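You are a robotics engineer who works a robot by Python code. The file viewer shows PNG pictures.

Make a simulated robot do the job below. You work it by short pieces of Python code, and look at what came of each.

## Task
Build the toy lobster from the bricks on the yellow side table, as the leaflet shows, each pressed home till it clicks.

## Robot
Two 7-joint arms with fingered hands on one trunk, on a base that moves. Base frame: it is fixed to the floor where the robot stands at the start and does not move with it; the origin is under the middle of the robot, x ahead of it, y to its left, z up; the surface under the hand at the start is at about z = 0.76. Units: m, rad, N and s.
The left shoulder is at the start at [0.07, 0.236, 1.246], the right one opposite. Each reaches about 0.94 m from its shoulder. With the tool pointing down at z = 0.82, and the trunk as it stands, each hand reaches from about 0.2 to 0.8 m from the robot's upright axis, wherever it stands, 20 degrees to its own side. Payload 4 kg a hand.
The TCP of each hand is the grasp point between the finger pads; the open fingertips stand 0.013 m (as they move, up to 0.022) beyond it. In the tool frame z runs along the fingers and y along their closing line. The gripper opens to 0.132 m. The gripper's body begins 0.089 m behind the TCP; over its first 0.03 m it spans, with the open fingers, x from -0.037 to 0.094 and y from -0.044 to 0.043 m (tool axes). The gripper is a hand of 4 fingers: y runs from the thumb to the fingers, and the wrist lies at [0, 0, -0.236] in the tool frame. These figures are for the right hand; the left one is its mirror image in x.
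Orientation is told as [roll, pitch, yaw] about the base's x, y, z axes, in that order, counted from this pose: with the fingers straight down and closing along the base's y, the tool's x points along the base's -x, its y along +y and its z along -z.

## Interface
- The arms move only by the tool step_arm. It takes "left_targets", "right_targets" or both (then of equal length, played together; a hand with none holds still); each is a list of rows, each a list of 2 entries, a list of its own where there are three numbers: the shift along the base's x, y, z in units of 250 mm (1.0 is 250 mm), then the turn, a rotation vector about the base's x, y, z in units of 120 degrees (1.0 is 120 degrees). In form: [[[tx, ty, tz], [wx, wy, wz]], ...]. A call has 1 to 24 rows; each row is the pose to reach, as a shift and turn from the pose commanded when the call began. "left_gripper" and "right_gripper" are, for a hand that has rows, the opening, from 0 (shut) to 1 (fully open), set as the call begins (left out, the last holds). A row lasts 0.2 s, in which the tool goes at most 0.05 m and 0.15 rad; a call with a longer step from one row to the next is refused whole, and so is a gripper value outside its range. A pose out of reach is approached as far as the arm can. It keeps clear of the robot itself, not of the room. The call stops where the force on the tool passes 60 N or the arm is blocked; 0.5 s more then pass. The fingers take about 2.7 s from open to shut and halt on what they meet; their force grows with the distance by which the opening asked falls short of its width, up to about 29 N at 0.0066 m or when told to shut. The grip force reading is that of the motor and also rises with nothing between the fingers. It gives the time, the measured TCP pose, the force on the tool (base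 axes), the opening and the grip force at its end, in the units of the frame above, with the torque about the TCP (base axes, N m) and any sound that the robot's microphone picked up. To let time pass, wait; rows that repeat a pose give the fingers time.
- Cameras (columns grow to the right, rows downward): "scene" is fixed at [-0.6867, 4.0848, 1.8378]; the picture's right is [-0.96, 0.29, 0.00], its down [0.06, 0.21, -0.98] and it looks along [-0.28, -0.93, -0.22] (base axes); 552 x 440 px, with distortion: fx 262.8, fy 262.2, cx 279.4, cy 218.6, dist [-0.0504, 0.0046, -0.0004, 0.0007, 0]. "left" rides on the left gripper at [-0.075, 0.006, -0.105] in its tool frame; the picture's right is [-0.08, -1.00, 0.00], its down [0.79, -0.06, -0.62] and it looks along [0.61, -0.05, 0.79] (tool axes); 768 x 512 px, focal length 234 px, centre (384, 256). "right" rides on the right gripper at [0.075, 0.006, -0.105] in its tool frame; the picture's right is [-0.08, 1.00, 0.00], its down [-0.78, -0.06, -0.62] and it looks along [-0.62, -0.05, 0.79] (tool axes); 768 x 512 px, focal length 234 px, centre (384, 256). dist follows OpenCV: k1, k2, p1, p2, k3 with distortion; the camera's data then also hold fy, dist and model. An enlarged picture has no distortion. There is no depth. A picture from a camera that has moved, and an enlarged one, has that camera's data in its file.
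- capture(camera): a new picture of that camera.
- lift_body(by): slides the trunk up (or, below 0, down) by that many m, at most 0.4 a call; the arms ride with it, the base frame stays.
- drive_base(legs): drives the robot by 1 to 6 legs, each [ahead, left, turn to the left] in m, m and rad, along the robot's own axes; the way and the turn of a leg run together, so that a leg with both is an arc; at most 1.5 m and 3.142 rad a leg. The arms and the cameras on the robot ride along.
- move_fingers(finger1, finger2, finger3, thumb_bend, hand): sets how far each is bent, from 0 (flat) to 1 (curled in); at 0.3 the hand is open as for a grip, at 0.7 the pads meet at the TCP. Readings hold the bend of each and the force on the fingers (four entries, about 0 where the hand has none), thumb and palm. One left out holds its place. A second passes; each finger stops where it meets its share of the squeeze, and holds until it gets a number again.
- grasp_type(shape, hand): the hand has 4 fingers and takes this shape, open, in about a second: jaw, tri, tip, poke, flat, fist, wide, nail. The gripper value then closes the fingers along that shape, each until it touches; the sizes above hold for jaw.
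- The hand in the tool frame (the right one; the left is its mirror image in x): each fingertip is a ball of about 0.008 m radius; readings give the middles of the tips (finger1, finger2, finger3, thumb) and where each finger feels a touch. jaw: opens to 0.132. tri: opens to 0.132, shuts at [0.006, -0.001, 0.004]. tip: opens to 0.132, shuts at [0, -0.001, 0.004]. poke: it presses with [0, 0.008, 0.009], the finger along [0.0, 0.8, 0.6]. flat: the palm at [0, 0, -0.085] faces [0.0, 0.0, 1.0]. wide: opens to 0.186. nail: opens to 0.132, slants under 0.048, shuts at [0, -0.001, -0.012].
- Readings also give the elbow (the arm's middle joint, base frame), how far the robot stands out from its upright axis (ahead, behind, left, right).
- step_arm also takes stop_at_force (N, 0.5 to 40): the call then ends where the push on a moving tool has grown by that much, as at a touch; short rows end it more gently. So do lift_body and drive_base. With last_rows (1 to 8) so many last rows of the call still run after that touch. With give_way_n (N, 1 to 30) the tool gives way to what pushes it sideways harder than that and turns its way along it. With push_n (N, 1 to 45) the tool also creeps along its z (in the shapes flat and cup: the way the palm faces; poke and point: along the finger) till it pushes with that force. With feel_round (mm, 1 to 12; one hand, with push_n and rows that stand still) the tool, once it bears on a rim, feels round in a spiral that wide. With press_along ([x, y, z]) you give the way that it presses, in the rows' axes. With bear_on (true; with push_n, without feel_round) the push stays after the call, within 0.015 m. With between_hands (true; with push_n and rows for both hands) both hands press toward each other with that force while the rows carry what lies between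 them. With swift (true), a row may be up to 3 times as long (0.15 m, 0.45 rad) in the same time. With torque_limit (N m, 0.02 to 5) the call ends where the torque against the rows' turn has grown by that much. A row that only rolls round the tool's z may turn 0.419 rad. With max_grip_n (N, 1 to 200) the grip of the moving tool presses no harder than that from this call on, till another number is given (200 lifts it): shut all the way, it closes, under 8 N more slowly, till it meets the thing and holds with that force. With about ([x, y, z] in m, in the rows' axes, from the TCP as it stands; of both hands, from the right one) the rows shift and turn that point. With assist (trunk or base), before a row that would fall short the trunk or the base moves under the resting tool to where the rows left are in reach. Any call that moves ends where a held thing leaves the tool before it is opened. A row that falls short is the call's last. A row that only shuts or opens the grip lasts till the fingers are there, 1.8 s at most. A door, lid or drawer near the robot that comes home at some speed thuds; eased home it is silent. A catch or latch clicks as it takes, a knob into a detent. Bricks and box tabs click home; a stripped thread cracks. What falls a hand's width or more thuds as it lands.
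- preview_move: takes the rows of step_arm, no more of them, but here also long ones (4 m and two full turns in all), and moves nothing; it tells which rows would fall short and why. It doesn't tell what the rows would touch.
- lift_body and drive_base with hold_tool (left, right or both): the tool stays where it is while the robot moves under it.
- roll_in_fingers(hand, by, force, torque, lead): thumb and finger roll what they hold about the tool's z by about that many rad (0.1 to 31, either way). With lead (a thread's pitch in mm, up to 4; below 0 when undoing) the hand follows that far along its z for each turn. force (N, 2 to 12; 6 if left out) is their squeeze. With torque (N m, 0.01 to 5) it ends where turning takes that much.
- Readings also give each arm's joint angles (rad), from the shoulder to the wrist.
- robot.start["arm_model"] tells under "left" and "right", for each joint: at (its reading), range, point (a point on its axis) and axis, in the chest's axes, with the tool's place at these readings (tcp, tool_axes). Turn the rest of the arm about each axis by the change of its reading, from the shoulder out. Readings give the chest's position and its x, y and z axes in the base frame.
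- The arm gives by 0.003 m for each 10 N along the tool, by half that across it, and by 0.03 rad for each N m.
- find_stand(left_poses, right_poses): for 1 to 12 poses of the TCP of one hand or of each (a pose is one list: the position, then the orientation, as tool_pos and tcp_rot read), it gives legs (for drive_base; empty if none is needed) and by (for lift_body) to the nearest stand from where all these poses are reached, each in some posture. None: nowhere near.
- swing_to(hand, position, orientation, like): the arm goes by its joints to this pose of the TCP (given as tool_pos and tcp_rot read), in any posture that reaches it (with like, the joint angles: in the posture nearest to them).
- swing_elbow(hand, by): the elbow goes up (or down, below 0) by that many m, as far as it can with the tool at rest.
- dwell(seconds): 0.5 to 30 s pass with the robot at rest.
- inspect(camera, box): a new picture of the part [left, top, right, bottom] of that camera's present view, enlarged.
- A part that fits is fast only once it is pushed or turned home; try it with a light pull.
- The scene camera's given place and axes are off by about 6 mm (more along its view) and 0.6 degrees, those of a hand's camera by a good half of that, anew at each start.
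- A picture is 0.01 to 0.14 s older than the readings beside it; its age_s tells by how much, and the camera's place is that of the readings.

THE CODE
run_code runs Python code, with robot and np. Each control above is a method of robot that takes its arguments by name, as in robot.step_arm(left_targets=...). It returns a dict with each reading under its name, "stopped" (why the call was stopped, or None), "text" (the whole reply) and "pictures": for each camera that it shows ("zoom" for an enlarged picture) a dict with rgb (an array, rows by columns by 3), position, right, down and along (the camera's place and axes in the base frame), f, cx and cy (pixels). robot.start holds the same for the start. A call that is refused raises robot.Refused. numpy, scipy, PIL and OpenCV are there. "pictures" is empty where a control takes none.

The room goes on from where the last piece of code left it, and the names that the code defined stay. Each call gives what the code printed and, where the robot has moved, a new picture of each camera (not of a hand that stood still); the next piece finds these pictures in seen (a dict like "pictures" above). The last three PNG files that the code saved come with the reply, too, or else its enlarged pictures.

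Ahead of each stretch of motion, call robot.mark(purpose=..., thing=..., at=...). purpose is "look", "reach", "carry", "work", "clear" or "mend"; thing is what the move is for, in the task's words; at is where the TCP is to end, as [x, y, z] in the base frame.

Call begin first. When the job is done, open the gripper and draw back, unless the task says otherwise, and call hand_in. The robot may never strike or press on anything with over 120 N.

Request:
begin()

```text
The code runs in /workdir/runs/start0.
clock: 0.0
left_tool_pos: [0.4845, 0.0287, 1.0409]
left_tcp_rot: [0.003, 0.003, -0.001]
left_contact_force: [-0.4, 0.4, -0.6]
left_moment: [0.02, 0.02, -0.03]
left_grip_width: 0.1317
left_finger_force: 0.0
left_shape: jaw
left_bend: [0.3, 0.3, 0.3, 0.3]
left_finger forces: [0.1, 0.0, 0.0, 0.0, 0.0, 0.0]
left_fingertips: [[-0.0234, 0.0738, 0.0049], [0.0002, 0.0736, 0.0051], [0.0234, 0.0734, 0.0053], [-0.0004, -0.0754, 0.0032]]
left_joint angles: [1.957, 0.279, -1.716, 1.772, -1.461, 0.354, -1.658]
left_elbow: [0.3898, 0.3035, 1.3731]
right_tool_pos: [0.4645, -0.3664, 1.0881]
right_tcp_rot: [0.001, 0.001, 0.0]
right_contact_force: [1.2, -0.1, 1.5]
right_moment: [0.02, 0.04, 0.01]
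right_grip_width: 0.132
right_finger_force: 0.1
right_shape: jaw
right_bend: [0.3, 0.3, 0.3, 0.3]
right_finger forces: [0.0, 0.1, 0.0, 0.0, 0.0, 0.1]
right_fingertips: [[0.0227, 0.0739, 0.0054], [-0.0002, 0.0744, 0.0047], [-0.0231, 0.0739, 0.0053], [-0.0003, -0.0744, 0.0035]]
right_joint angles: [-0.393, 2.342, 0.426, 1.991, -1.159, 0.59, 0.869]
right_elbow: [0.1932, -0.474, 1.4656]
trunk travel left (down, up): [-0.725, 0.215]
robot x, y, heading: [0.0011, 0.0012, -0.003]
stands out: [0.585, 0.288, 0.36, 0.562]
chest position: [0.004, -0.0014, 1.2454]
chest axes: [[1.0, 0.0, -0.0034], [0.0, 1.0, 0.0011], [0.0034, -0.0011, 1.0]]
at 0 s; pictures: scene, right, left
```

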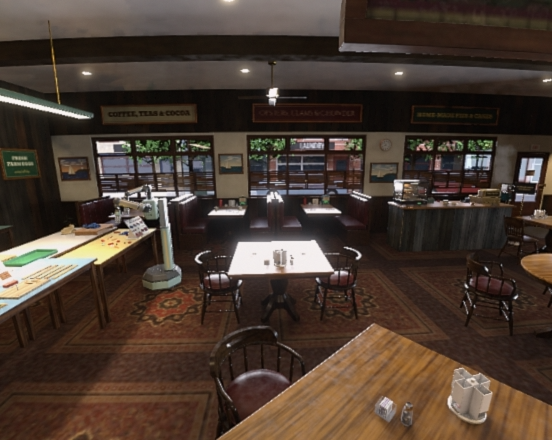

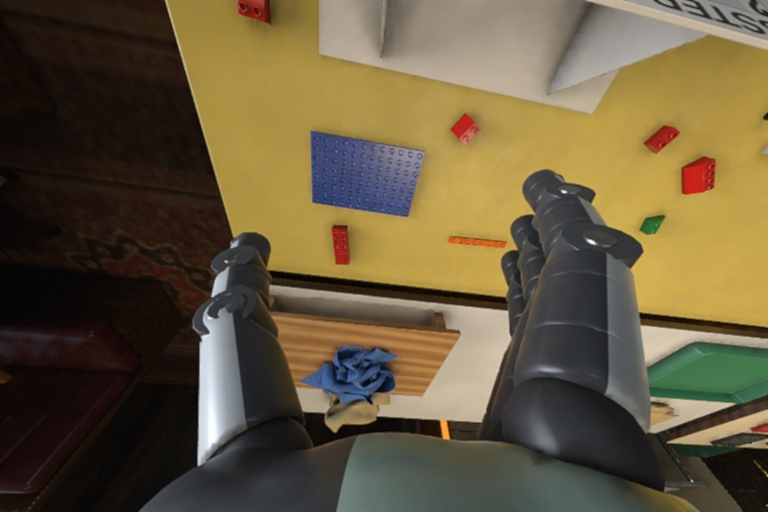

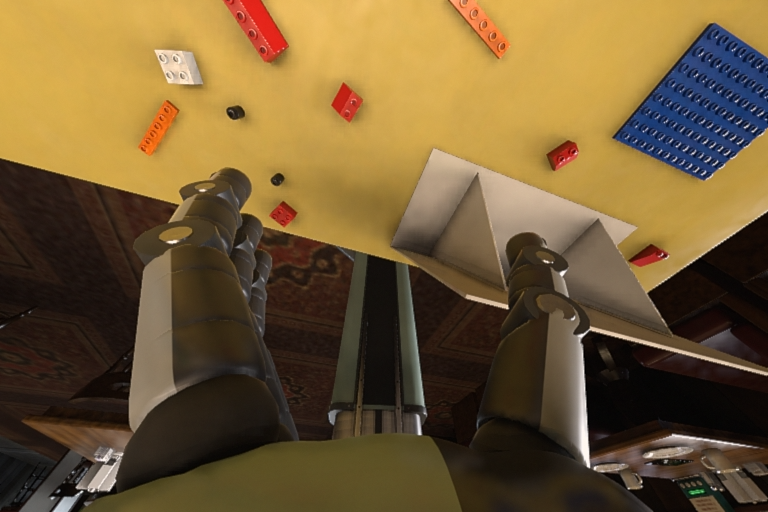

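```python
import json
print(robot.start.keys())
for k,p in robot.start['pictures'].items():
    print(k,{a:(np.round(b,4).tolist() if isinstance(b,(np.ndarray,list)) and a!='rgb' else (b.shape if a=='rgb' else b)) for a,b in p.items()})
r=robot.inspect(camera='scene',box=[80,190,190,280])
print(r['text'])
print(robot.start['arm_model'])
```

```text
dict_keys(['stopped', 'text', 'clock', 'left_tool_pos', 'left_tcp_rot', 'left_contact_force', 'left_moment', 'left_grip_width', 'left_finger_force', 'left_shape', 'left_bend', 'left_finger forces', 'left_fingertips', 'left_joint angles', 'left_elbow', 'right_tool_pos', 'right_tcp_rot', 'right_contact_force', 'right_moment', 'right_grip_width', 'right_finger_force', 'right_shape', 'right_bend', 'right_finger forces', 'right_fingertips', 'right_joint angles', 'right_elbow', 'trunk travel left (down, up)', 'robot x, y, heading', 'stands out', 'chest position', 'chest axes', 'pictures', 'arm_model'])
scene {'position': [-0.6867, 4.0848, 1.8378], 'right': [-0.9578, 0.2875, 0.0], 'down': [0.0626, 0.2084, -0.976], 'along': [-0.2807, -0.9348, -0.2176], 'f': 262.8, 'cx': 279.4, 'cy': 218.6, 'fy': 262.2, 'dist': [-0.0504, 0.0046, -0.0004, 0.0007, 0.0], 'model': 'radial', 'age_s': 0.127, 'rgb': (440, 552, 3)}
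right {'position': [0.39, -0.36, 1.1942], 'right': [0.0786, 0.9969, 0.0011], 'down': [0.7856, -0.0626, 0.6155], 'along': [0.6136, -0.0475, -0.7882], 'f': 234.4, 'cx': 384.0, 'cy': 256.0, 'age_s': 0.04, 'rgb': (512, 768, 3)}
left {'position': [0.5579, 0.033, 1.1465], 'right': [0.077, -0.9971, -0.0008], 'down': [-0.7845, -0.0611, 0.617], 'along': [-0.6152, -0.0468, -0.787], 'f': 234.4, 'cx': 384.0, 'cy': 256.0, 'age_s': 0.051, 'rgb': (512, 768, 3)}
4.74 times; it has an f, cx and cy of its own
{'left': {'at': [1.95704, 0.27978, -1.71636, 1.77081, -1.46084, 0.35395, -1.65771], 'range': [[-1.15192, 2.96706], [-0.40143, 2.56563], [-2.56563, 2.56563], [0.03491, 2.51327], [-1.46608, 1.46608], [-2.00713, 2.00713], [-3.00197, 3.00197]], 'point': [[0.0658, 0.1637, 0.0003], [0.0658, 0.2369, 0.0002], [0.1585, 0.2658, 0.0382], [0.3843, 0.3031, 0.126], [0.4486, 0.0292, 0.1087], [0.4761, 0.0315, 0.0352], [0.4764, 0.0314, -0.0198]], 'axis': [[0.0, -1.0, 0.0011], [-0.3798, 0.0011, 0.9251], [-0.8891, -0.2765, -0.3647], [0.3388, 0.1383, -0.9306], [-0.9325, -0.082, -0.3517], [-0.0871, 0.9962, -0.0015], [-0.0056, 0.001, 1.0]], 'slides': [False, False, False, False, False, False, False], 'tcp': [0.4774, 0.0312, -0.2011], 'tool_axes': [[-1.0, -0.0002, -0.0056], [-0.0002, 1.0, -0.001], [0.0056, -0.001, -1.0]]}, 'right': {'at': [-0.39305, 2.34276, 0.42638, 1.99142, -1.15855, 0.58922, 0.8697], 'range': [[-1.15192, 2.96706], [-0.40143, 2.56563], [-2.56563, 2.56563], [0.03491, 2.51327], [-1.46608, 1.46608], [-2.00713, 2.00713], [-3.00197, 3.00197]], 'point': [[0.0658, -0.1608, 0.0007], [0.0658, -0.2341, 0.0008], [0.0934, -0.3087, 0.0681], [0.1878, -0.4737, 0.2229], [0.4215, -0.3348, 0.1481], [0.4552, -0.3631, 0.0831], [0.4555, -0.3632, 0.0281]], 'axis': [[0.0, -1.0, 0.0011], [-0.925, 0.0004, 0.3799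], [0.265, -0.7158, 0.646], [-0.1347, 0.6359, 0.7599], [0.6318, -0.5356, 0.5602], [0.6454, 0.7639, 0.0025], [0.0058, -0.0017, -1.0]], 'slides': [False, False, False, False, False, False, False], 'tcp': [0.4566, -0.3635, -0.1532], 'tool_axes': [[-1.0, 0.0005, -0.0058], [0.0005, 1.0, -0.0017], [0.0058, -0.0017, -1.0]]}}
at 0 s; pictures: 002_zoom.png
```

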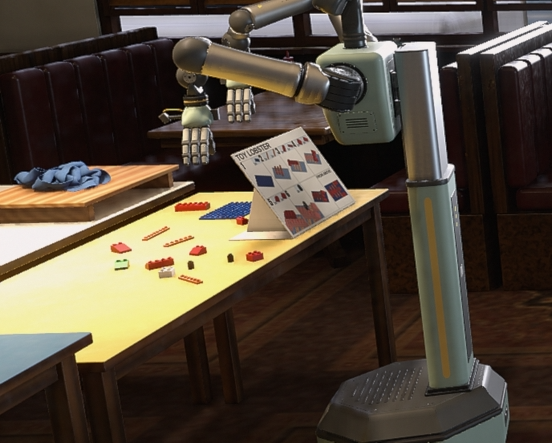

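```python
from PIL import Image
def save(p,name,scale=1):
    im=Image.fromarray(p['rgb'])
    if scale!=1: im=im.resize((int(im.width*scale),int(im.height*scale)),Image.LANCZOS)
    im.save(name)
r=robot.inspect(camera='scene',box=[122,210,156,244])
z=r['pictures']['zoom']; save(z,'a.png',2)
print(r['text'], z['f'])
r=robot.inspect(camera='scene',box=[95,220,145,260])
z=r['pictures']['zoom']; save(z,'b.png',2)
print(r['text'], z['f'])
```

```text
12.73 times; it has an f, cx and cy of its own 3345.5
10.35 times; it has an f, cx and cy of its own 2719.1
at 0 s; pictures: a.png, b.png
```

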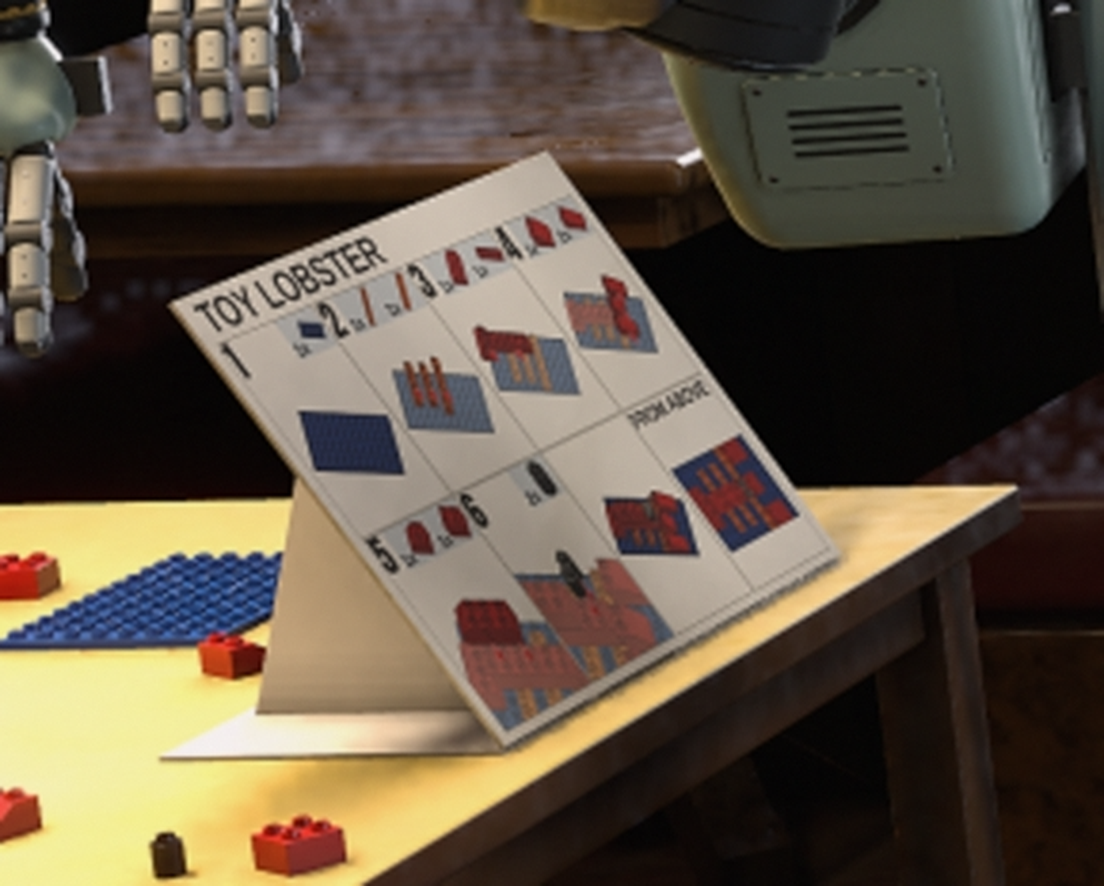

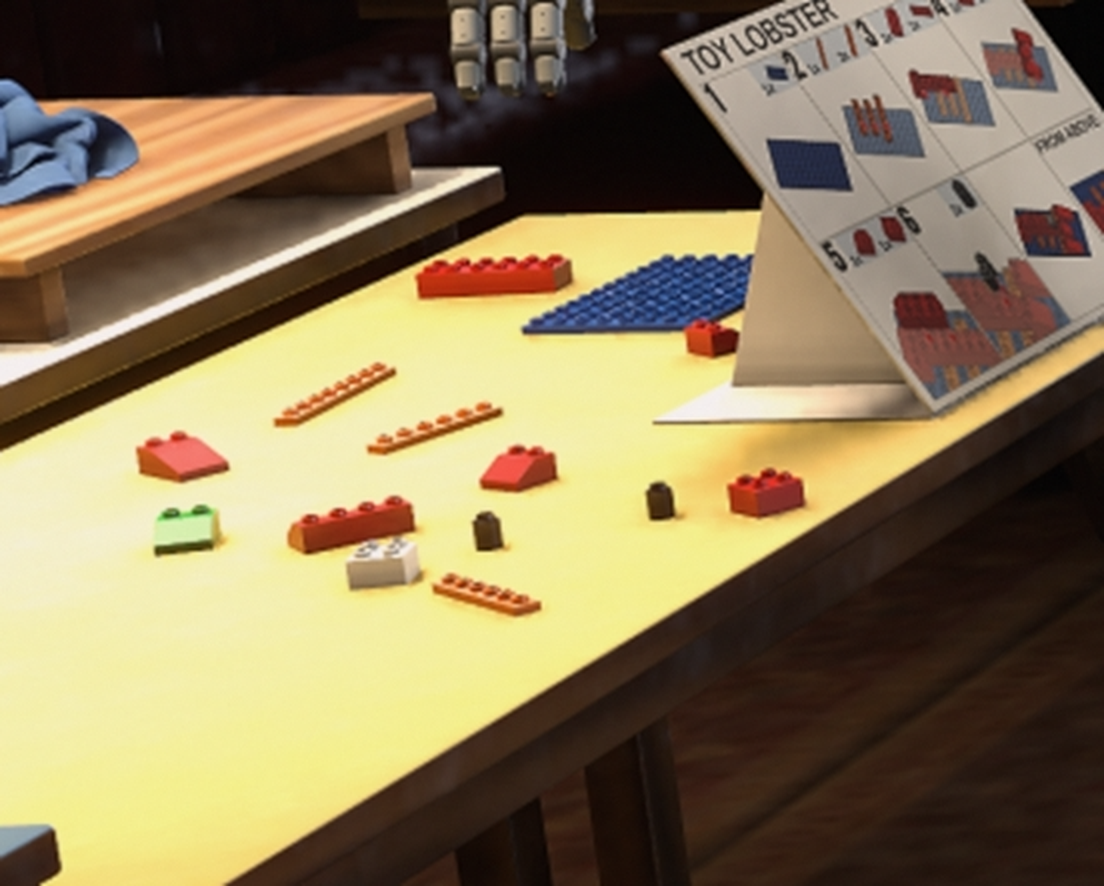

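```python
import cv2
from scipy.spatial.transform import Rotation as Rot
def camR(p): return np.array([p['right'],p['down'],p['along']],float)
def proj(p,X):
    X=np.asarray(X,float); c=(X-np.array(p['position']))@camR(p).T
    return np.stack([p['cx']+p['f']*c[...,0]/c[...,2],p['cy']+p['f']*c[...,1]/c[...,2]],-1)
def ray(p,u,v):
    d=np.array([(u-p['cx'])/p['f'],(v-p['cy'])/p['f'],1.0])@camR(p)
    return np.array(p['position'],float),d/np.linalg.norm(d)
def back(p,u,v,z):
    o,d=ray(p,u,v); return o+d*(z-o[2])/d[2]
def tiles(cam,boxes):
    return [robot.inspect(camera=cam,box=[float(x) for x in b])['pictures']['zoom'] for b in boxes]
def ortho(ps,x0,x1,y0,y1,z,res):
    # picture: up = +x, left = +y
    H=int(round((x1-x0)/res)); W=int(round((y1-y0)/res))
    xs=x1-(np.arange(H)+.5)*res; ys=y1-(np.arange(W)+.5)*res
    X=np.stack(list(np.meshgrid(xs,ys,indexing='ij'))+[np.full((H,W),z)],-1)
    out=np.zeros((H,W,3),np.uint8)
    for p in ps:
        uv=proj(p,X).astype(np.float32)-0.5
        dep=(X-np.array(p['position']))@np.array(p['along'])
        h,w=p['rgb'].shape[:2]
        m=(dep>0)&(uv[...,0]>=0)&(uv[...,0]<=w-1)&(uv[...,1]>=0)&(uv[...,1]<=h-1)
        im=cv2.remap(np.ascontiguousarray(p['rgb']),uv[...,0],uv[...,1],cv2.INTER_LINEAR)
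        out[m]=im[m]
    return out
def grid(im,x0,x1,y0,y1,res,step=0.05):
    im=im.copy()
    for x in np.arange(np.ceil(x0/step)*step,x1,step):
        r=int((x1-x)/res); cv2.line(im,(0,r),(im.shape[1],r),(0,255,255),1); cv2.putText(im,'%.3f'%x,(2,r-2),0,0.45,(255,255,255),1)
    for y in np.arange(np.ceil(y0/step)*step,y1,step):
        c=int((y1-y)/res); cv2.line(im,(c,0),(c,im.shape[0]),(0,255,255),1); cv2.putText(im,'%.3f'%y,(c+2,12),0,0.45,(255,255,255),1)
    return im
bx=[[x,y,x+192,y+128] for y in (0,128,256) for x in (0,192,384,576)]
L0=tiles('left',bx); R0=tiles('right',bx)
print(L0[0]['rgb'].shape,L0[0]['f'],L0[0]['cx'],L0[0]['cy'],L0[0]['along'],L0[5]['along'])
a=(0.2,0.9,-0.65,0.4)
Image.fromarray(grid(ortho(L0,*a,0.76,0.0008),*a,0.0008,0.1)).save('a.png')
Image.fromarray(grid(ortho(R0,*a,0.76,0.0008),*a,0.0008,0.1)).save('b.png')
```

```text
(512, 768, 3) 937.8 1536.0 1024.0 [-0.6152 -0.0468 -0.787 ] [-0.6152 -0.0468 -0.787 ]
at 0 s; pictures: a.png, b.png
```

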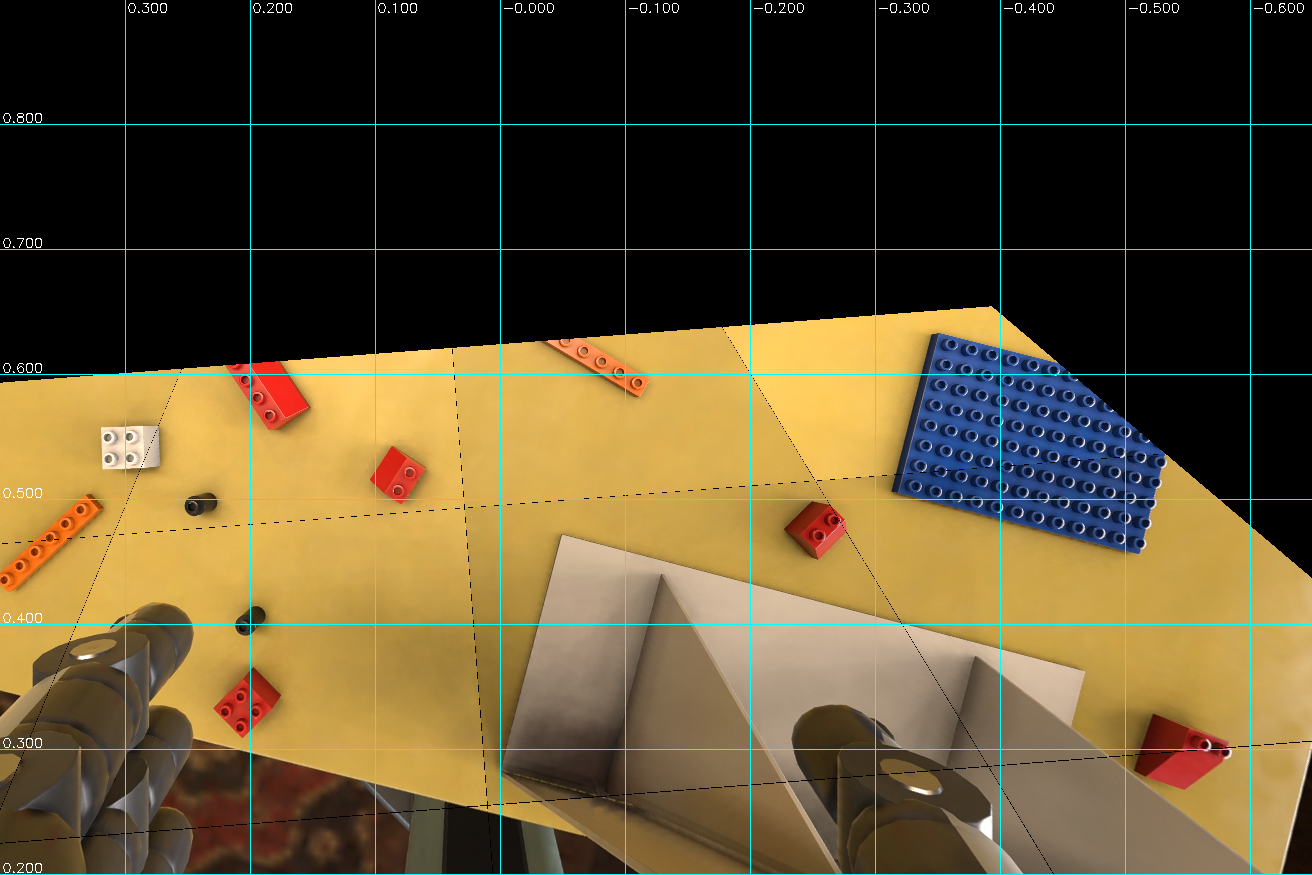

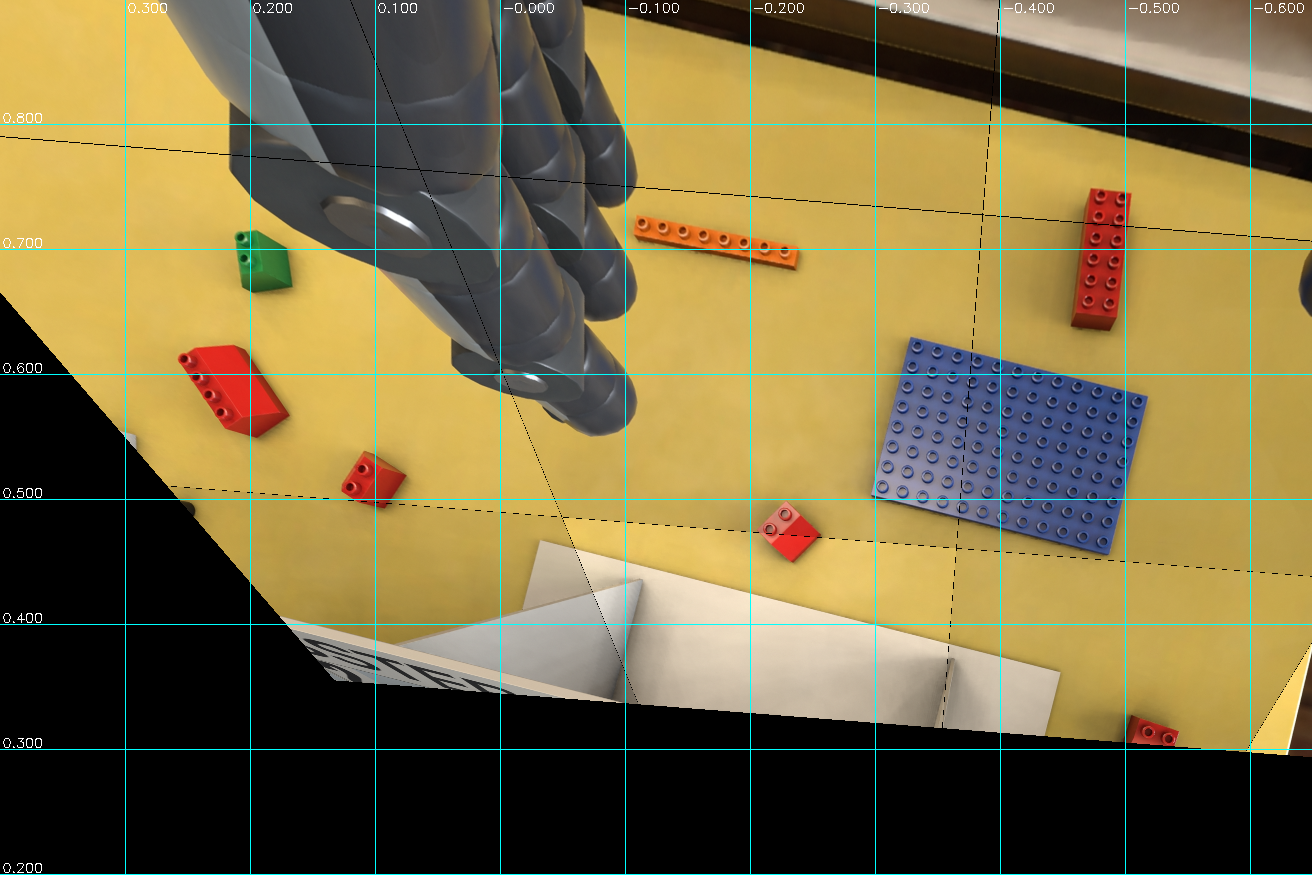

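```python
def tri(rays):
    A=np.zeros((3,3));b=np.zeros(3)
    for o,d in rays:
        M=np.eye(3)-np.outer(d,d);A+=M;b+=M@o
    X=np.linalg.solve(A,b)
    return X,[float(np.linalg.norm(np.cross(X-o,d))) for o,d in rays]
S=robot.inspect(camera='scene',box=[122,210,156,244])['pictures']['zoom']
Lp=robot.start['pictures']['left'];Rp=robot.start['pictures']['right']
print('TL',tri([ray(S,170/2,303/2),ray(Lp,467,297)]))
print('BL',tri([ray(S,505/2,748/2),ray(Lp,391,247)]))
print('baseL',tri([ray(S,162/2,757/2),ray(Lp,434,149),ray(Rp,592,113)]))
print('baseL',tri([ray(Lp,434,149),ray(Rp,592,113)]))
print('baseR',tri([ray(Lp,637,227),ray(Rp,319,54)]))
print('plate',tri([ray(Lp,614,137),ray(Rp,424,152)]),tri([ray(Lp,705,180),ray(Rp,311,131)]))
def Rtool(rpy): return Rot.from_euler('xyz',rpy).as_matrix()@np.diag([-1.,1,-1])
def rpy_of(R): return Rot.from_matrix(R@np.diag([-1.,1,-1])).as_euler('xyz')
print(Rtool(robot.start['right_tcp_rot']))
for tgt,rv in [((0.27,-0.25,1.10),(0,0,-0.25)),((0.27,-0.25,1.10),(0,-0.25,-0.25)),((0.24,-0.25,1.08),(0,-0.25,-0.25)),((0.22,-0.25,1.08),(0,0,-0.25))]:
    d=(np.array(tgt)-robot.start['right_tool_pos'])/0.25
    r=robot.preview_move(right_targets=[[d.tolist(),(np.array(rv)/np.radians(120)).tolist()]])
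    print(tgt,rv,r['text'])
```

```text
TL (array([ 0.40925216, -0.05121413,  0.99058968]), [0.012887569531525447, 0.012887569531525537])
BL (array([ 0.26195682, -0.00326713,  0.72500524]), [0.006066129963582865, 0.006066129963582878])
baseL (array([ 0.46089229, -0.03972912,  0.73607205]), [0.019395307402323935, 0.016677187060205986, 0.020999917375355913])
baseL (array([ 0.46874049, -0.04589273,  0.77351666]), [0.005477349316328411, 0.005477349316328397])
baseR (array([ 0.36632624, -0.44768692,  0.77291584]), [0.0038255600724012326, 0.003825560072401142])
plate (array([ 0.50543948, -0.30185505,  0.77278404]), [0.005003982695848754, 0.005003982695848828]) (array([ 0.45828126, -0.48306648,  0.77786211]), [0.005102524051811699, 0.005102524051811702])
[[-9.99999500e-01  9.99999667e-07 -9.99999333e-04]
 [ 1.05879118e-22  9.99999500e-01  9.99999833e-04]
 [ 9.99999833e-04  9.99999333e-04 -9.99999000e-01]]
(0.27, -0.25, 1.1) (0, 0, -0.25) right hand would fall short: row 1 (row 1: joint 4 at its end (1 is at the shoulder); short by 0.068 m and 0.07 rad; the last pose is in reach with the trunk moved by -0.1 m; with assist the robot looks for a place from which the rows are in reach)
right fingertips at the last pose, as now bent (base frame): [[0.264, -0.171, 1.096], [0.287, -0.177, 1.096], [0.309, -0.183, 1.096], [0.25, -0.321, 1.097]]
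(0.27, -0.25, 1.1) (0, -0.25, -0.25) right hand would fall short: row 1 (row 1: joint 4 at its end (1 is at the shoulder); short by 0.102 m and 0.157 rad; the last pose is in reach with the trunk moved by -0.15 m; with assist the robot looks for a place from which the rows are in reach)
right fingertips at the last pose, as now bent (base frame): [[0.266, -0.171, 1.093], [0.288, -0.177, 1.098], [0.309, -0.183, 1.104], [0.251, -0.321, 1.095]]
(0.24, -0.25, 1.08) (0, -0.25, -0.25) right hand would fall short: row 1 (row 1: joint 4, 5 at its end (1 is at the shoulder); short by 0.13 m and 0.175 rad; the last pose is in reach with the trunk moved by -0.2 m; with assist the robot looks for a place from which the rows are in reach)
right fingertips at the last pose, as now bent (base frame): [[0.236, -0.171, 1.073], [0.258, -0.177, 1.078], [0.279, -0.183, 1.084], [0.221, -0.321, 1.075]]
(0.22, -0.25, 1.08) (0, 0, -0.25) right hand would fall short: row 1 (row 1: joint 4 at its end (1 is at the shoulder); short by 0.121 m and 0.122 rad; the last pose is in reach with the trunk moved by -0.2 m; with assist the robot looks for a place from which the rows are in reach)
right fingertips at the last pose, as now bent (base frame): [[0.214, -0.171, 1.076], [0.237, -0.177, 1.076], [0.259, -0.183, 1.076], [0.2, -0.321, 1.077]]
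at 0 s; pictures: scene, 029_zoom.png
```

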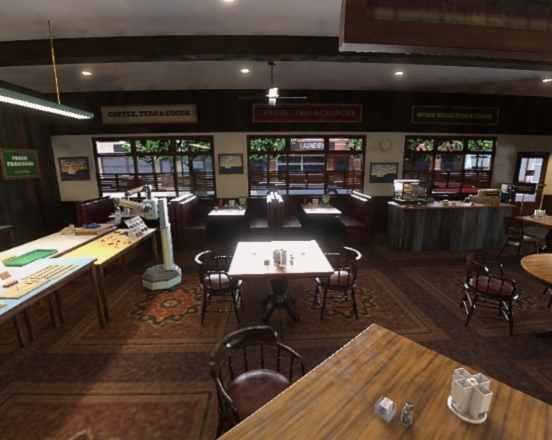

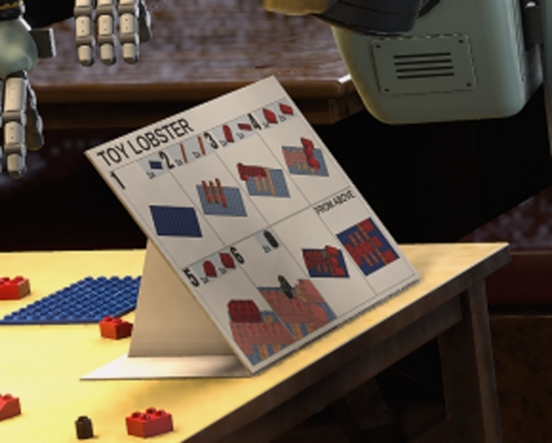

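```python
from scipy.optimize import least_squares
AM=robot.start['arm_model']
def fk(hand,q,chest=None,cax=None,pts=False):
    m=AM[hand]; R=np.eye(3); t=np.zeros(3); P=[]
    for i in range(7):
        a=np.array(m['axis'][i]);a/=np.linalg.norm(a); p=np.array(m['point'][i])
        P.append(R@p+t)
        Ri=Rot.from_rotvec(a*(q[i]-m['at'][i])).as_matrix()
        t=R@(p-Ri@p)+t; R=R@Ri
    pos=R@np.array(m['tcp'])+t; Rt=R@np.array(m['tool_axes']).T
    if chest is None: chest=np.array(robot.start['chest position'])
    if cax is None: cax=np.array(robot.start['chest axes']).T
    if pts: return cax@pos+chest,cax@Rt,np.array(P)@cax.T+chest
    return cax@pos+chest,cax@Rt
for h in('left','right'):
    p,R,P=fk(h,robot.start[h+'_joint angles'],pts=True); print(p,rpy_of(R),robot.start[h+'_tool_pos']);print(np.round(P,3))
def ik(hand,pos,R,q0,chest=None,cax=None,margin=0.03):
    rg=np.array(AM[hand]['range']); q0=np.clip(q0,rg[:,0]+margin+1e-6,rg[:,1]-margin-1e-6)
    def f(q):
        p,Rr=fk(hand,q,chest,cax)
        return np.r_[(p-pos),0.3*Rot.from_matrix(Rr@R.T).as_rotvec(),0.002*(q-q0)]
    s=least_squares(f,q0,bounds=(rg[:,0]+margin,rg[:,1]-margin),max_nfev=60)
    return s.x,np.linalg.norm(s.fun[:6])
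# camera in tool frame
CT={}
for h in('left','right'):
    p=robot.start['pictures'][h];Rt=Rtool(robot.start[h+'_tcp_rot'])
    CT[h]=(Rt.T@(np.array(p['position'])-robot.start[h+'_tool_pos']),camR(p)@Rt);print(h,CT[h])
def vcam(h,pos,R):
    C=CT[h][1]@R.T
    return dict(position=np.array(pos)+R@CT[h][0],right=C[0],down=C[1],along=C[2],f=234.4,cx=384,cy=256)
BL=np.array([0.28,0.0,0.775]);BR=np.array([0.178,-0.405,0.775]);TL=np.array([0.425,-0.037,1.02]);TR=np.array([0.323,-0.442,1.02])
im=np.ascontiguousarray(Rp['rgb']).copy()
cands=[((0.27,-0.42,1.10),(0,0,0.5)),((0.28,-0.40,1.12),(0,-0.15,0.4)),((0.3,-0.36,1.14),(0,0,0.2)),((0.25,-0.45,1.08),(0.2,-0.1,0.6))]
for (pos,rpy),col in zip(cands,[(255,0,0),(0,255,0),(0,255,255),(255,0,255)]):
    R=Rtool(rpy);c=vcam('right',pos,R)
    uv=proj(c,[BL,BR,TR*0.88+BR*.12,TL*.88+BL*.12]);cv2.polylines(im,[uv.astype(np.int32)],True,col,1)
    print(pos,rpy,ik('right',np.array(pos),R,np.array(robot.start['right_joint angles'])),c['position'])
Image.fromarray(im).save('a.png')
```

```text
[0.48018168 0.02974167 1.04261736] [ 0.00061841 -0.0020305  -0.00199832] [0.4845, 0.0287, 1.0409]
[[0.07  0.162 1.246]
 [0.07  0.235 1.246]
 [0.163 0.264 1.283]
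 [0.389 0.301 1.37 ]
 [0.452 0.027 1.353]
 [0.48  0.03  1.279]
 [0.48  0.03  1.224]]
[ 0.45989048 -0.36488721  1.09016026] [ 0.00027238 -0.00160629 -0.00090676] [0.4645, -0.3664, 1.0881]
[[ 0.07  -0.162  1.246]
 [ 0.07  -0.236  1.246]
 [ 0.098 -0.31   1.313]
 [ 0.192 -0.476  1.467]
 [ 0.426 -0.337  1.392]
 [ 0.459 -0.365  1.326]
 [ 0.46  -0.365  1.271]]
left (array([-0.07307853,  0.00469084, -0.10580612]), array([[-0.07799911, -0.99701971, -0.00242506],
       [ 0.78628598, -0.06004026, -0.6148268 ],
       [ 0.61278913, -0.04978149,  0.78869612]]))
right (array([ 0.07460606,  0.00650602, -0.10601899]), array([[-7.85988607e-02,  9.96900680e-01, -1.81699014e-04],
       [-7.84984107e-01, -6.19836835e-02, -6.16347584e-01],
       [-6.14387893e-01, -4.82875621e-02,  7.87538112e-01]]))
(0.27, -0.42, 1.1) (0, 0, 0.5) (array([ 0.47062534,  2.37931651, -0.29392809,  2.47304754, -1.12156649,
        0.64376932,  0.23662388]), np.float64(4.836331403023235e-05)) [ 0.20140787 -0.45005848  1.20601899]
(0.28, -0.4, 1.12) (0, -0.15, 0.4) (array([ 0.76179793,  2.08744808, -0.24100469,  2.48327   , -1.43607988,
        0.65131085,  0.34578772]), np.float64(0.006489472262591007)) [ 0.19492869 -0.42890396  1.21367952]
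(0.3, -0.36, 1.14) (0, 0, 0.2) (array([ 0.23441131,  2.12930773,  0.29689265,  2.44449473, -1.43607956,
        0.75628894,  0.74587922]), np.float64(3.054855233222057e-05)) [ 0.22558854 -0.3684456   1.24601899]
(0.25, -0.45, 1.08) (0.2, -0.1, 0.6) (array([ 0.45153834,  2.48339333, -0.64649317,  2.32596665, -0.88863414,
        0.77105733, -0.12936719]), np.float64(4.918952353086939e-05)) [ 0.18835722 -0.50996654  1.17722449]
at 0 s; pictures: a.png
```

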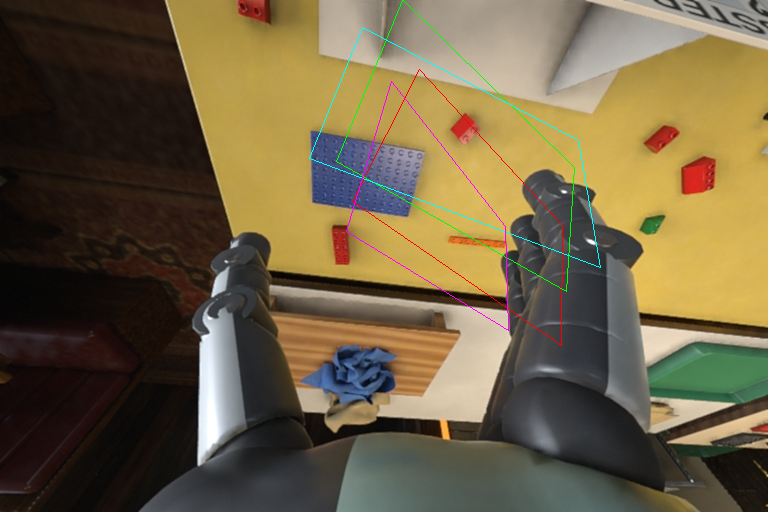

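```python
from scipy.spatial.transform import Slerp
last=dict(robot.start)
def upd(r):
    global last
    for k,v in r.items():
        if k not in('pictures',): last[k]=v
    return r
def pose(h): return np.array(last[h+'_tool_pos'],float),Rtool(last[h+'_tcp_rot'])
CMD={h:pose(h) for h in('left','right')}
def resync(h): CMD[h]=pose(h)
def plan(p0,R0,wps,vmax=0.04,wmax=0.12,blend=0.03,n=None,ease=True):
    # dense polyline with rounded corners, resampled with ease in and out
    P=[np.array(p0)]+[np.array(w[0],float) for w in wps]; Rs=[R0]+[w[1] for w in wps]
    seg=[max(np.linalg.norm(P[i+1]-P[i])/vmax,Rot.from_matrix(Rs[i+1]@Rs[i].T).magnitude()/wmax,1e-4) for i in range(len(wps))]
    T=np.r_[0,np.cumsum(seg)]
    sl=Slerp(T,Rot.from_matrix(np.array(Rs)))
    def lin(t): return np.array([np.interp(t,T,[p[k] for p in P]) for k in range(3)])
    def at(t):
        for i in range(1,len(P)-1):
            b=min(blend/vmax,seg[i-1]/2,seg[i]/2)
            if b>1e-6 and abs(t-T[i])<b:
                s=(t-T[i]+b)/(2*b); return (1-s)**2*lin(T[i]-b)+2*s*(1-s)*P[i]+s*s*lin(T[i]+b)
        return lin(t)
    if n is None: n=max(int(np.ceil(T[-1]+(1.5 if ease else 0))),1)
    if ease and n>=3:
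        w=np.ones(n); w[0]=0.55; w[-1]=0.35
        if n>=5: w[-2]=0.75
        ts=np.cumsum(w)/w.sum()*T[-1]
    else: ts=np.arange(1,n+1)/n*T[-1]
    ts=np.minimum(ts,T[-1])
    return [(at(t),sl([t]).as_matrix()[0]) for t in ts]
def torows(h,pl):
    p0,R0=CMD[h]
    return [[((p-p0)/0.25).tolist(),(Rot.from_matrix(R@R0.T).as_rotvec()/np.radians(120)).tolist()] for p,R in pl]
def brief(r,hs=('right',)):
    s='t=%.1f stopped=%s'%(r['clock'],r['stopped'])
    for h in hs:
        s+='\n %s pos %s rot %s F %s M %s w %s ff %s q %s'%(h,r.get(h+'_tool_pos'),r.get(h+'_tcp_rot'),r.get(h+'_contact_force'),r.get(h+'_moment'),r.get(h+'_grip_width'),r.get(h+'_finger_force'),r.get(h+'_joint angles'))
    print(s)
def go(h,wps,grip=None,vmax=0.04,wmax=0.12,blend=0.03,n=None,ease=True,hold=0,quiet=False,**kw):
    pl=plan(*CMD[h],wps,vmax,wmax,blend,n,ease); pl+= [pl[-1]]*hold
    r=None
    while pl:
        ch,pl=pl[:24],pl[24:]
        a={h+'_targets':torows(h,ch)}
        if grip is not None: a[h+'_gripper']=float(grip)
        r=upd(robot.step_arm(**a,**kw))
        if r['stopped'] or 'push_n' in kw: resync(h)
        else: CMD[h]=ch[-1]
        if r['stopped']: break
    if not quiet: brief(r,(h,))
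    return r
def prev(h,wps,**k):
    pl=plan(*CMD[h],wps,**k)[:24]
    return robot.preview_move(**{h+'_targets':torows(h,pl)})['text']
w=[((0.28,-0.405,1.105),Rtool((0,0,0.52)))]
t=prev('right',w);print(t)
if 'short' not in t.split('\n')[0] or 'no ' in t.split('\n')[0]:
    robot.mark(purpose='look',thing='leaflet',at=[0.28,-0.405,1.105])
    r=go('right',w);print(r['text'])
```

```text
every row is in reach
right fingertips at the last pose, as now bent (base frame): [[0.221, -0.351, 1.101], [0.241, -0.339, 1.101], [0.261, -0.328, 1.101], [0.315, -0.469, 1.102]]
t=2.7 stopped=None
 right pos [0.2785, -0.4038, 1.1058] rot [0.006, -0.002, 0.515] F [1.1, 0.5, 0.4] M [0.0, -0.03, 0.02] w 0.132 ff 0.1 q [0.459, 2.279, -0.161, 2.489, -1.227, 0.665, 0.295]
clock: 2.7
left_tool_pos: [0.4842, 0.0287, 1.0408]
left_tcp_rot: [0.003, 0.003, -0.001]
left_contact_force: [-0.1, -0.7, -0.9]
left_moment: [0.02, -0.02, 0.01]
left_grip_width: 0.1317
left_finger_force: 0.0
left_shape: jaw
left_bend: [0.3, 0.3, 0.3, 0.3]
left_finger forces: [0.0, 0.0, 0.0, 0.1, 0.0, 0.1]
left_fingertips: [[-0.0234, 0.0738, 0.0049], [0.0002, 0.0736, 0.0051], [0.0234, 0.0734, 0.0053], [-0.0004, -0.0754, 0.0032]]
left_joint angles: [1.955, 0.279, -1.719, 1.768, -1.459, 0.353, -1.66]
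left_elbow: [0.3875, 0.2994, 1.3722]
right_tool_pos: [0.2785, -0.4038, 1.1058]
right_tcp_rot: [0.006, -0.002, 0.515]
right_contact_force: [1.1, 0.5, 0.4]
right_moment: [0.0, -0.03, 0.02]
right_grip_width: 0.132
right_finger_force: 0.1
right_shape: jaw
right_bend: [0.3, 0.3, 0.3, 0.3]
right_finger forces: [0.0, 0.0, 0.0, 0.0, 0.0, 0.1]
right_fingertips: [[0.0227, 0.0739, 0.0054], [-0.0002, 0.0744, 0.0047], [-0.0231, 0.0739, 0.0053], [-0.0003, -0.0744, 0.0035]]
right_joint angles: [0.459, 2.279, -0.161, 2.489, -1.227, 0.665, 0.295]
right_elbow: [-0.0018, -0.5048, 1.4621]
right joints allow a turn about the tool's z of: [2.618, -3.316]
trunk travel left (down, up): [-0.725, 0.215]
robot x, y, heading: [0.0011, 0.0012, -0.003]
stands out: [0.585, 0.288, 0.36, 0.589]
chest position: [0.0026, -0.0013, 1.2471]
chest axes: [[1.0, 0.0, -0.0024], [0.0, 1.0, 0.0013], [0.0024, -0.0013, 1.0]]
at 3 s; pictures: scene, right
```

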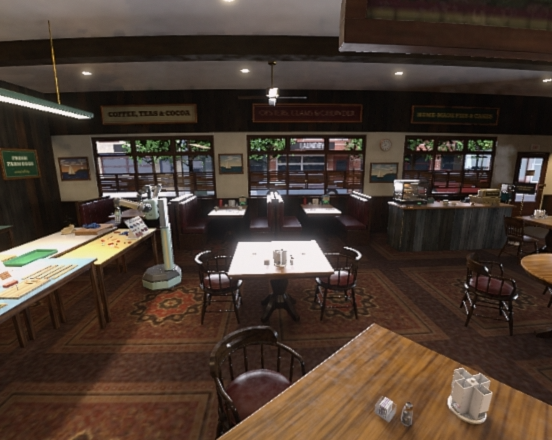

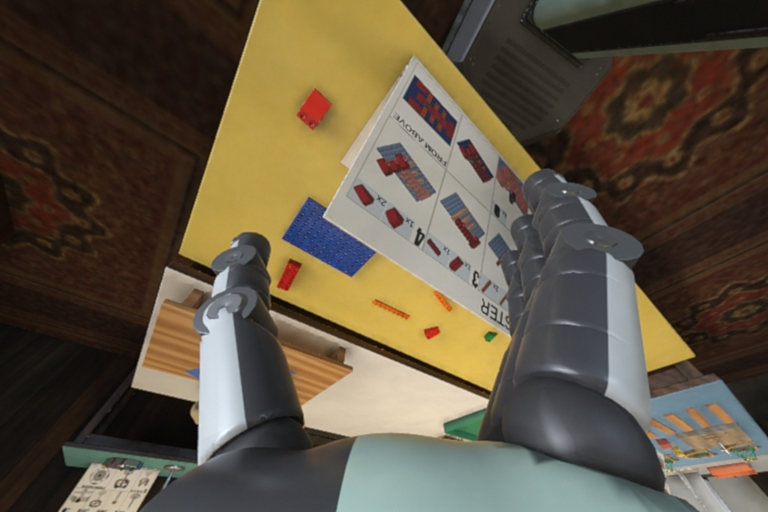

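```python
R1=seen['right']
def full(cam,box,zf=6):
    # stitched sharp enlargement of a box, as one pinhole picture
    l,t,r_,b=[int(x) for x in box]; tw,th=768//zf,512//zf
    tw,th=126,84
    ps=[]
    for y in range(t,b,th-4):
        for x in range(l,r_,tw-4):
            x0=min(x,768-tw);y0=min(y,512-th)
            ps.append(robot.inspect(camera=cam,box=[x0,y0,x0+tw,y0+th])['pictures']['zoom'])
    return ps
T1=full('right',[320,50,560,340])
print(len(T1),T1[0]['f'],T1[0]['cx'],T1[0]['cy'])
BRp=back(R1,414,56,0.775);print('BR',BRp)
print('TR',tri([ray(R1,323,216),ray(S,545/2,150/2)]))
for u,v in [(323,216),(500,331)]:
    print([np.round(back(R1,u,v,z),3) for z in (0.98,1.0,1.02,1.04)])
print(back(R1,530,160,0.775))
def rect(ps,O,ex,ey,W,H,res):
    w=int(W/res);h=int(H/res)
    a,b=np.meshgrid((np.arange(w)+.5)*res,(np.arange(h)+.5)*res)
    X=O+a[...,None]*ex+b[...,None]*ey
    out=np.zeros((h,w,3),np.uint8)
    for p in ps:
        uv=proj(p,X).astype(np.float32)-0.5
        dep=(X-np.array(p['position']))@np.array(p['along'])
        hh,ww=p['rgb'].shape[:2]
        m=(dep>0)&(uv[...,0]>=1)&(uv[...,0]<=ww-2)&(uv[...,1]>=1)&(uv[...,1]<=hh-2)
        im=cv2.remap(np.ascontiguousarray(p['rgb']),uv[...,0],uv[...,1],cv2.INTER_CUBIC)
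        out[m]=im[m]
    return out
ex=np.array([-np.sin(0.245),-np.cos(0.245),0]); 
# top-right corner lies in the plane through BR across the edge
o,d=ray(R1,323,216); 
print('TR2',o+d*((BRp-o)@ex)/(d@ex))
```

```text
8 1429.0 390.1 1255.6
BR [ 0.17641457 -0.40210958  0.775     ]
TR (array([ 0.32367396, -0.44239317,  0.9912288 ]), [0.01999680525165507, 0.01999680525165492])
[array([ 0.354, -0.441,  0.98 ]), array([ 0.342, -0.441,  1.   ]), array([ 0.33, -0.44,  1.02]), array([ 0.317, -0.439,  1.04 ])]
[array([ 0.438, -0.112,  0.98 ]), array([ 0.419, -0.14 ,  1.   ]), array([ 0.399, -0.168,  1.02 ]), array([ 0.38 , -0.196,  1.04 ])]
[ 0.21157284 -0.14289658  0.775     ]
TR2 [ 0.32771593 -0.43993835  1.02295486]
at 3 s; pictures: 043_zoom.png, 044_zoom.png, 045_zoom.png
```

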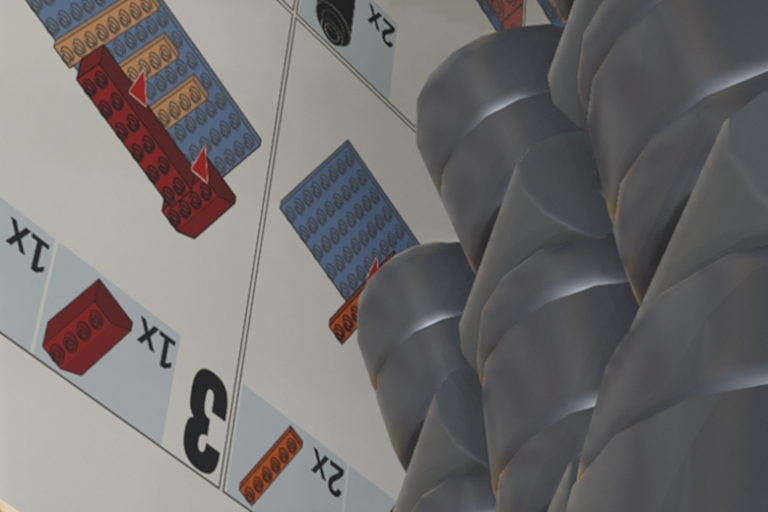

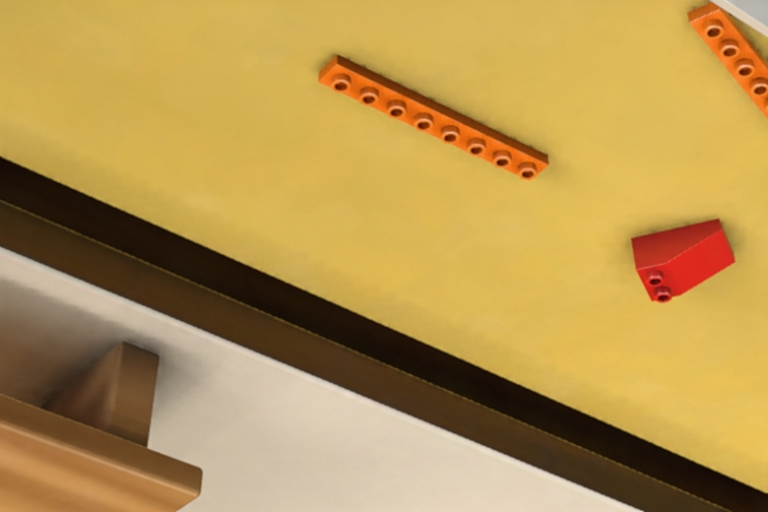

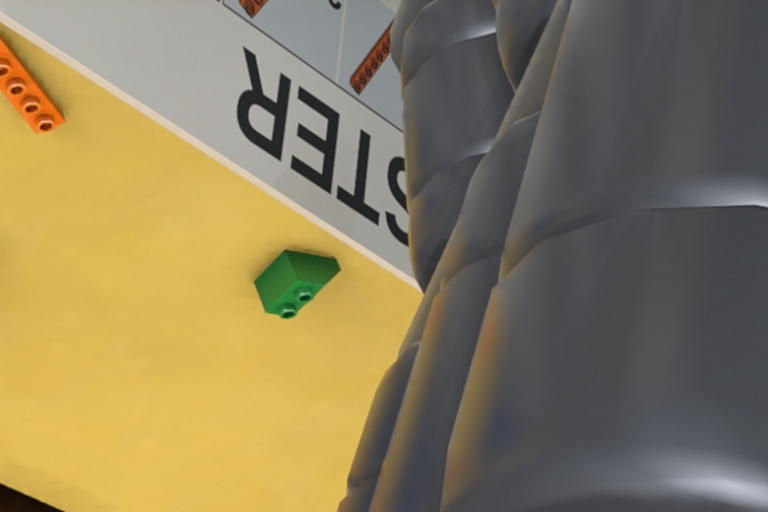

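```python
TRp=np.array([0.3277,-0.43994,1.02295])
ey=(BRp-TRp);Hh=np.linalg.norm(ey);ey/=Hh
O=TRp-ex*0.42
print(Hh)
im=rect(T1,O,ex,ey,0.425,Hh+0.005,0.0002)
Image.fromarray(im[:,700:]).save('a.png')
```

```text
0.2929123148227593
at 3 s; pictures: a.png
```

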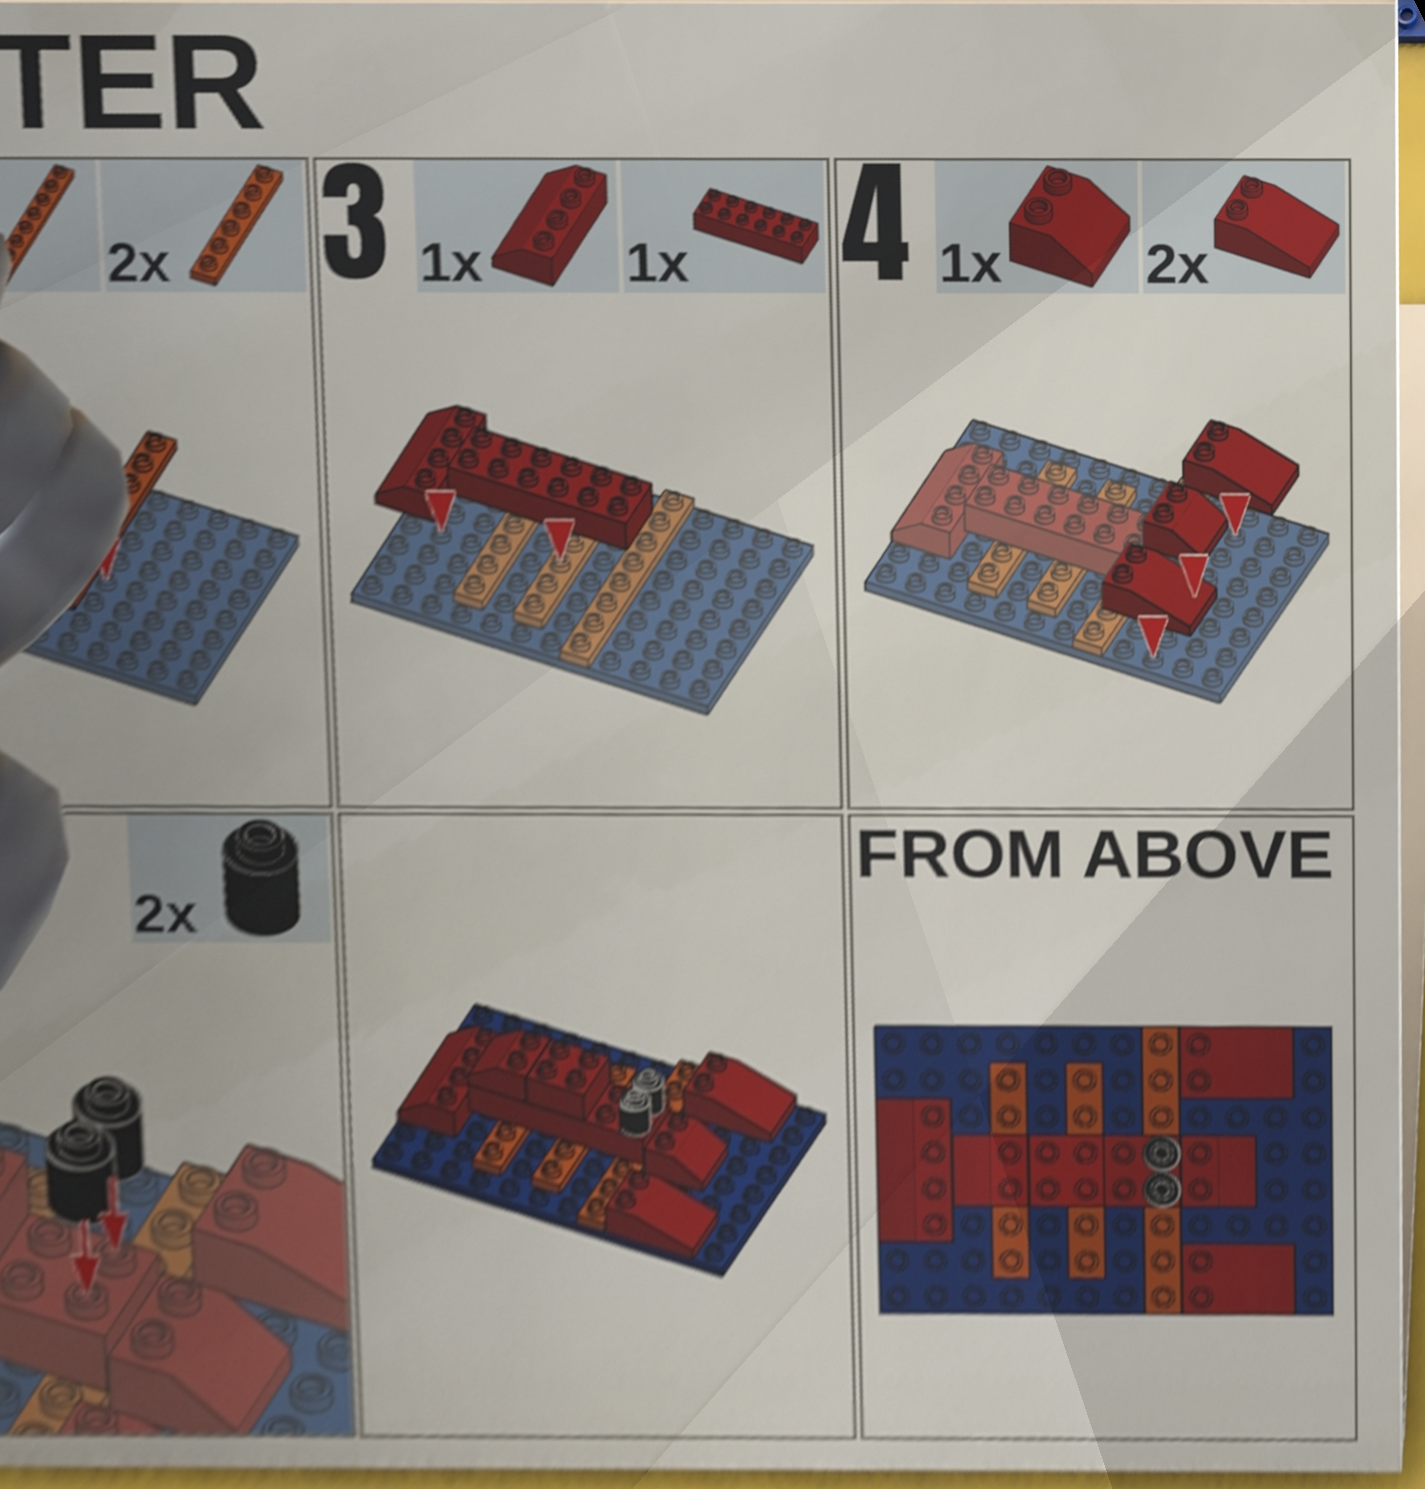

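```python
im=rect(T1,O+ex*0.208+ey*0.19,ex,ey,0.205,0.08,0.00012)
im=np.clip((im/255.)**0.7*255*1.15,0,255).astype(np.uint8)
Image.fromarray(im).save('a.png')
im=rect([S],O+np.array([0,0,-0.04]),ex,ey,0.46,Hh+0.03,0.0004)
Image.fromarray(im).save('b.png')
```

```text
at 3 s; pictures: a.png, b.png
```

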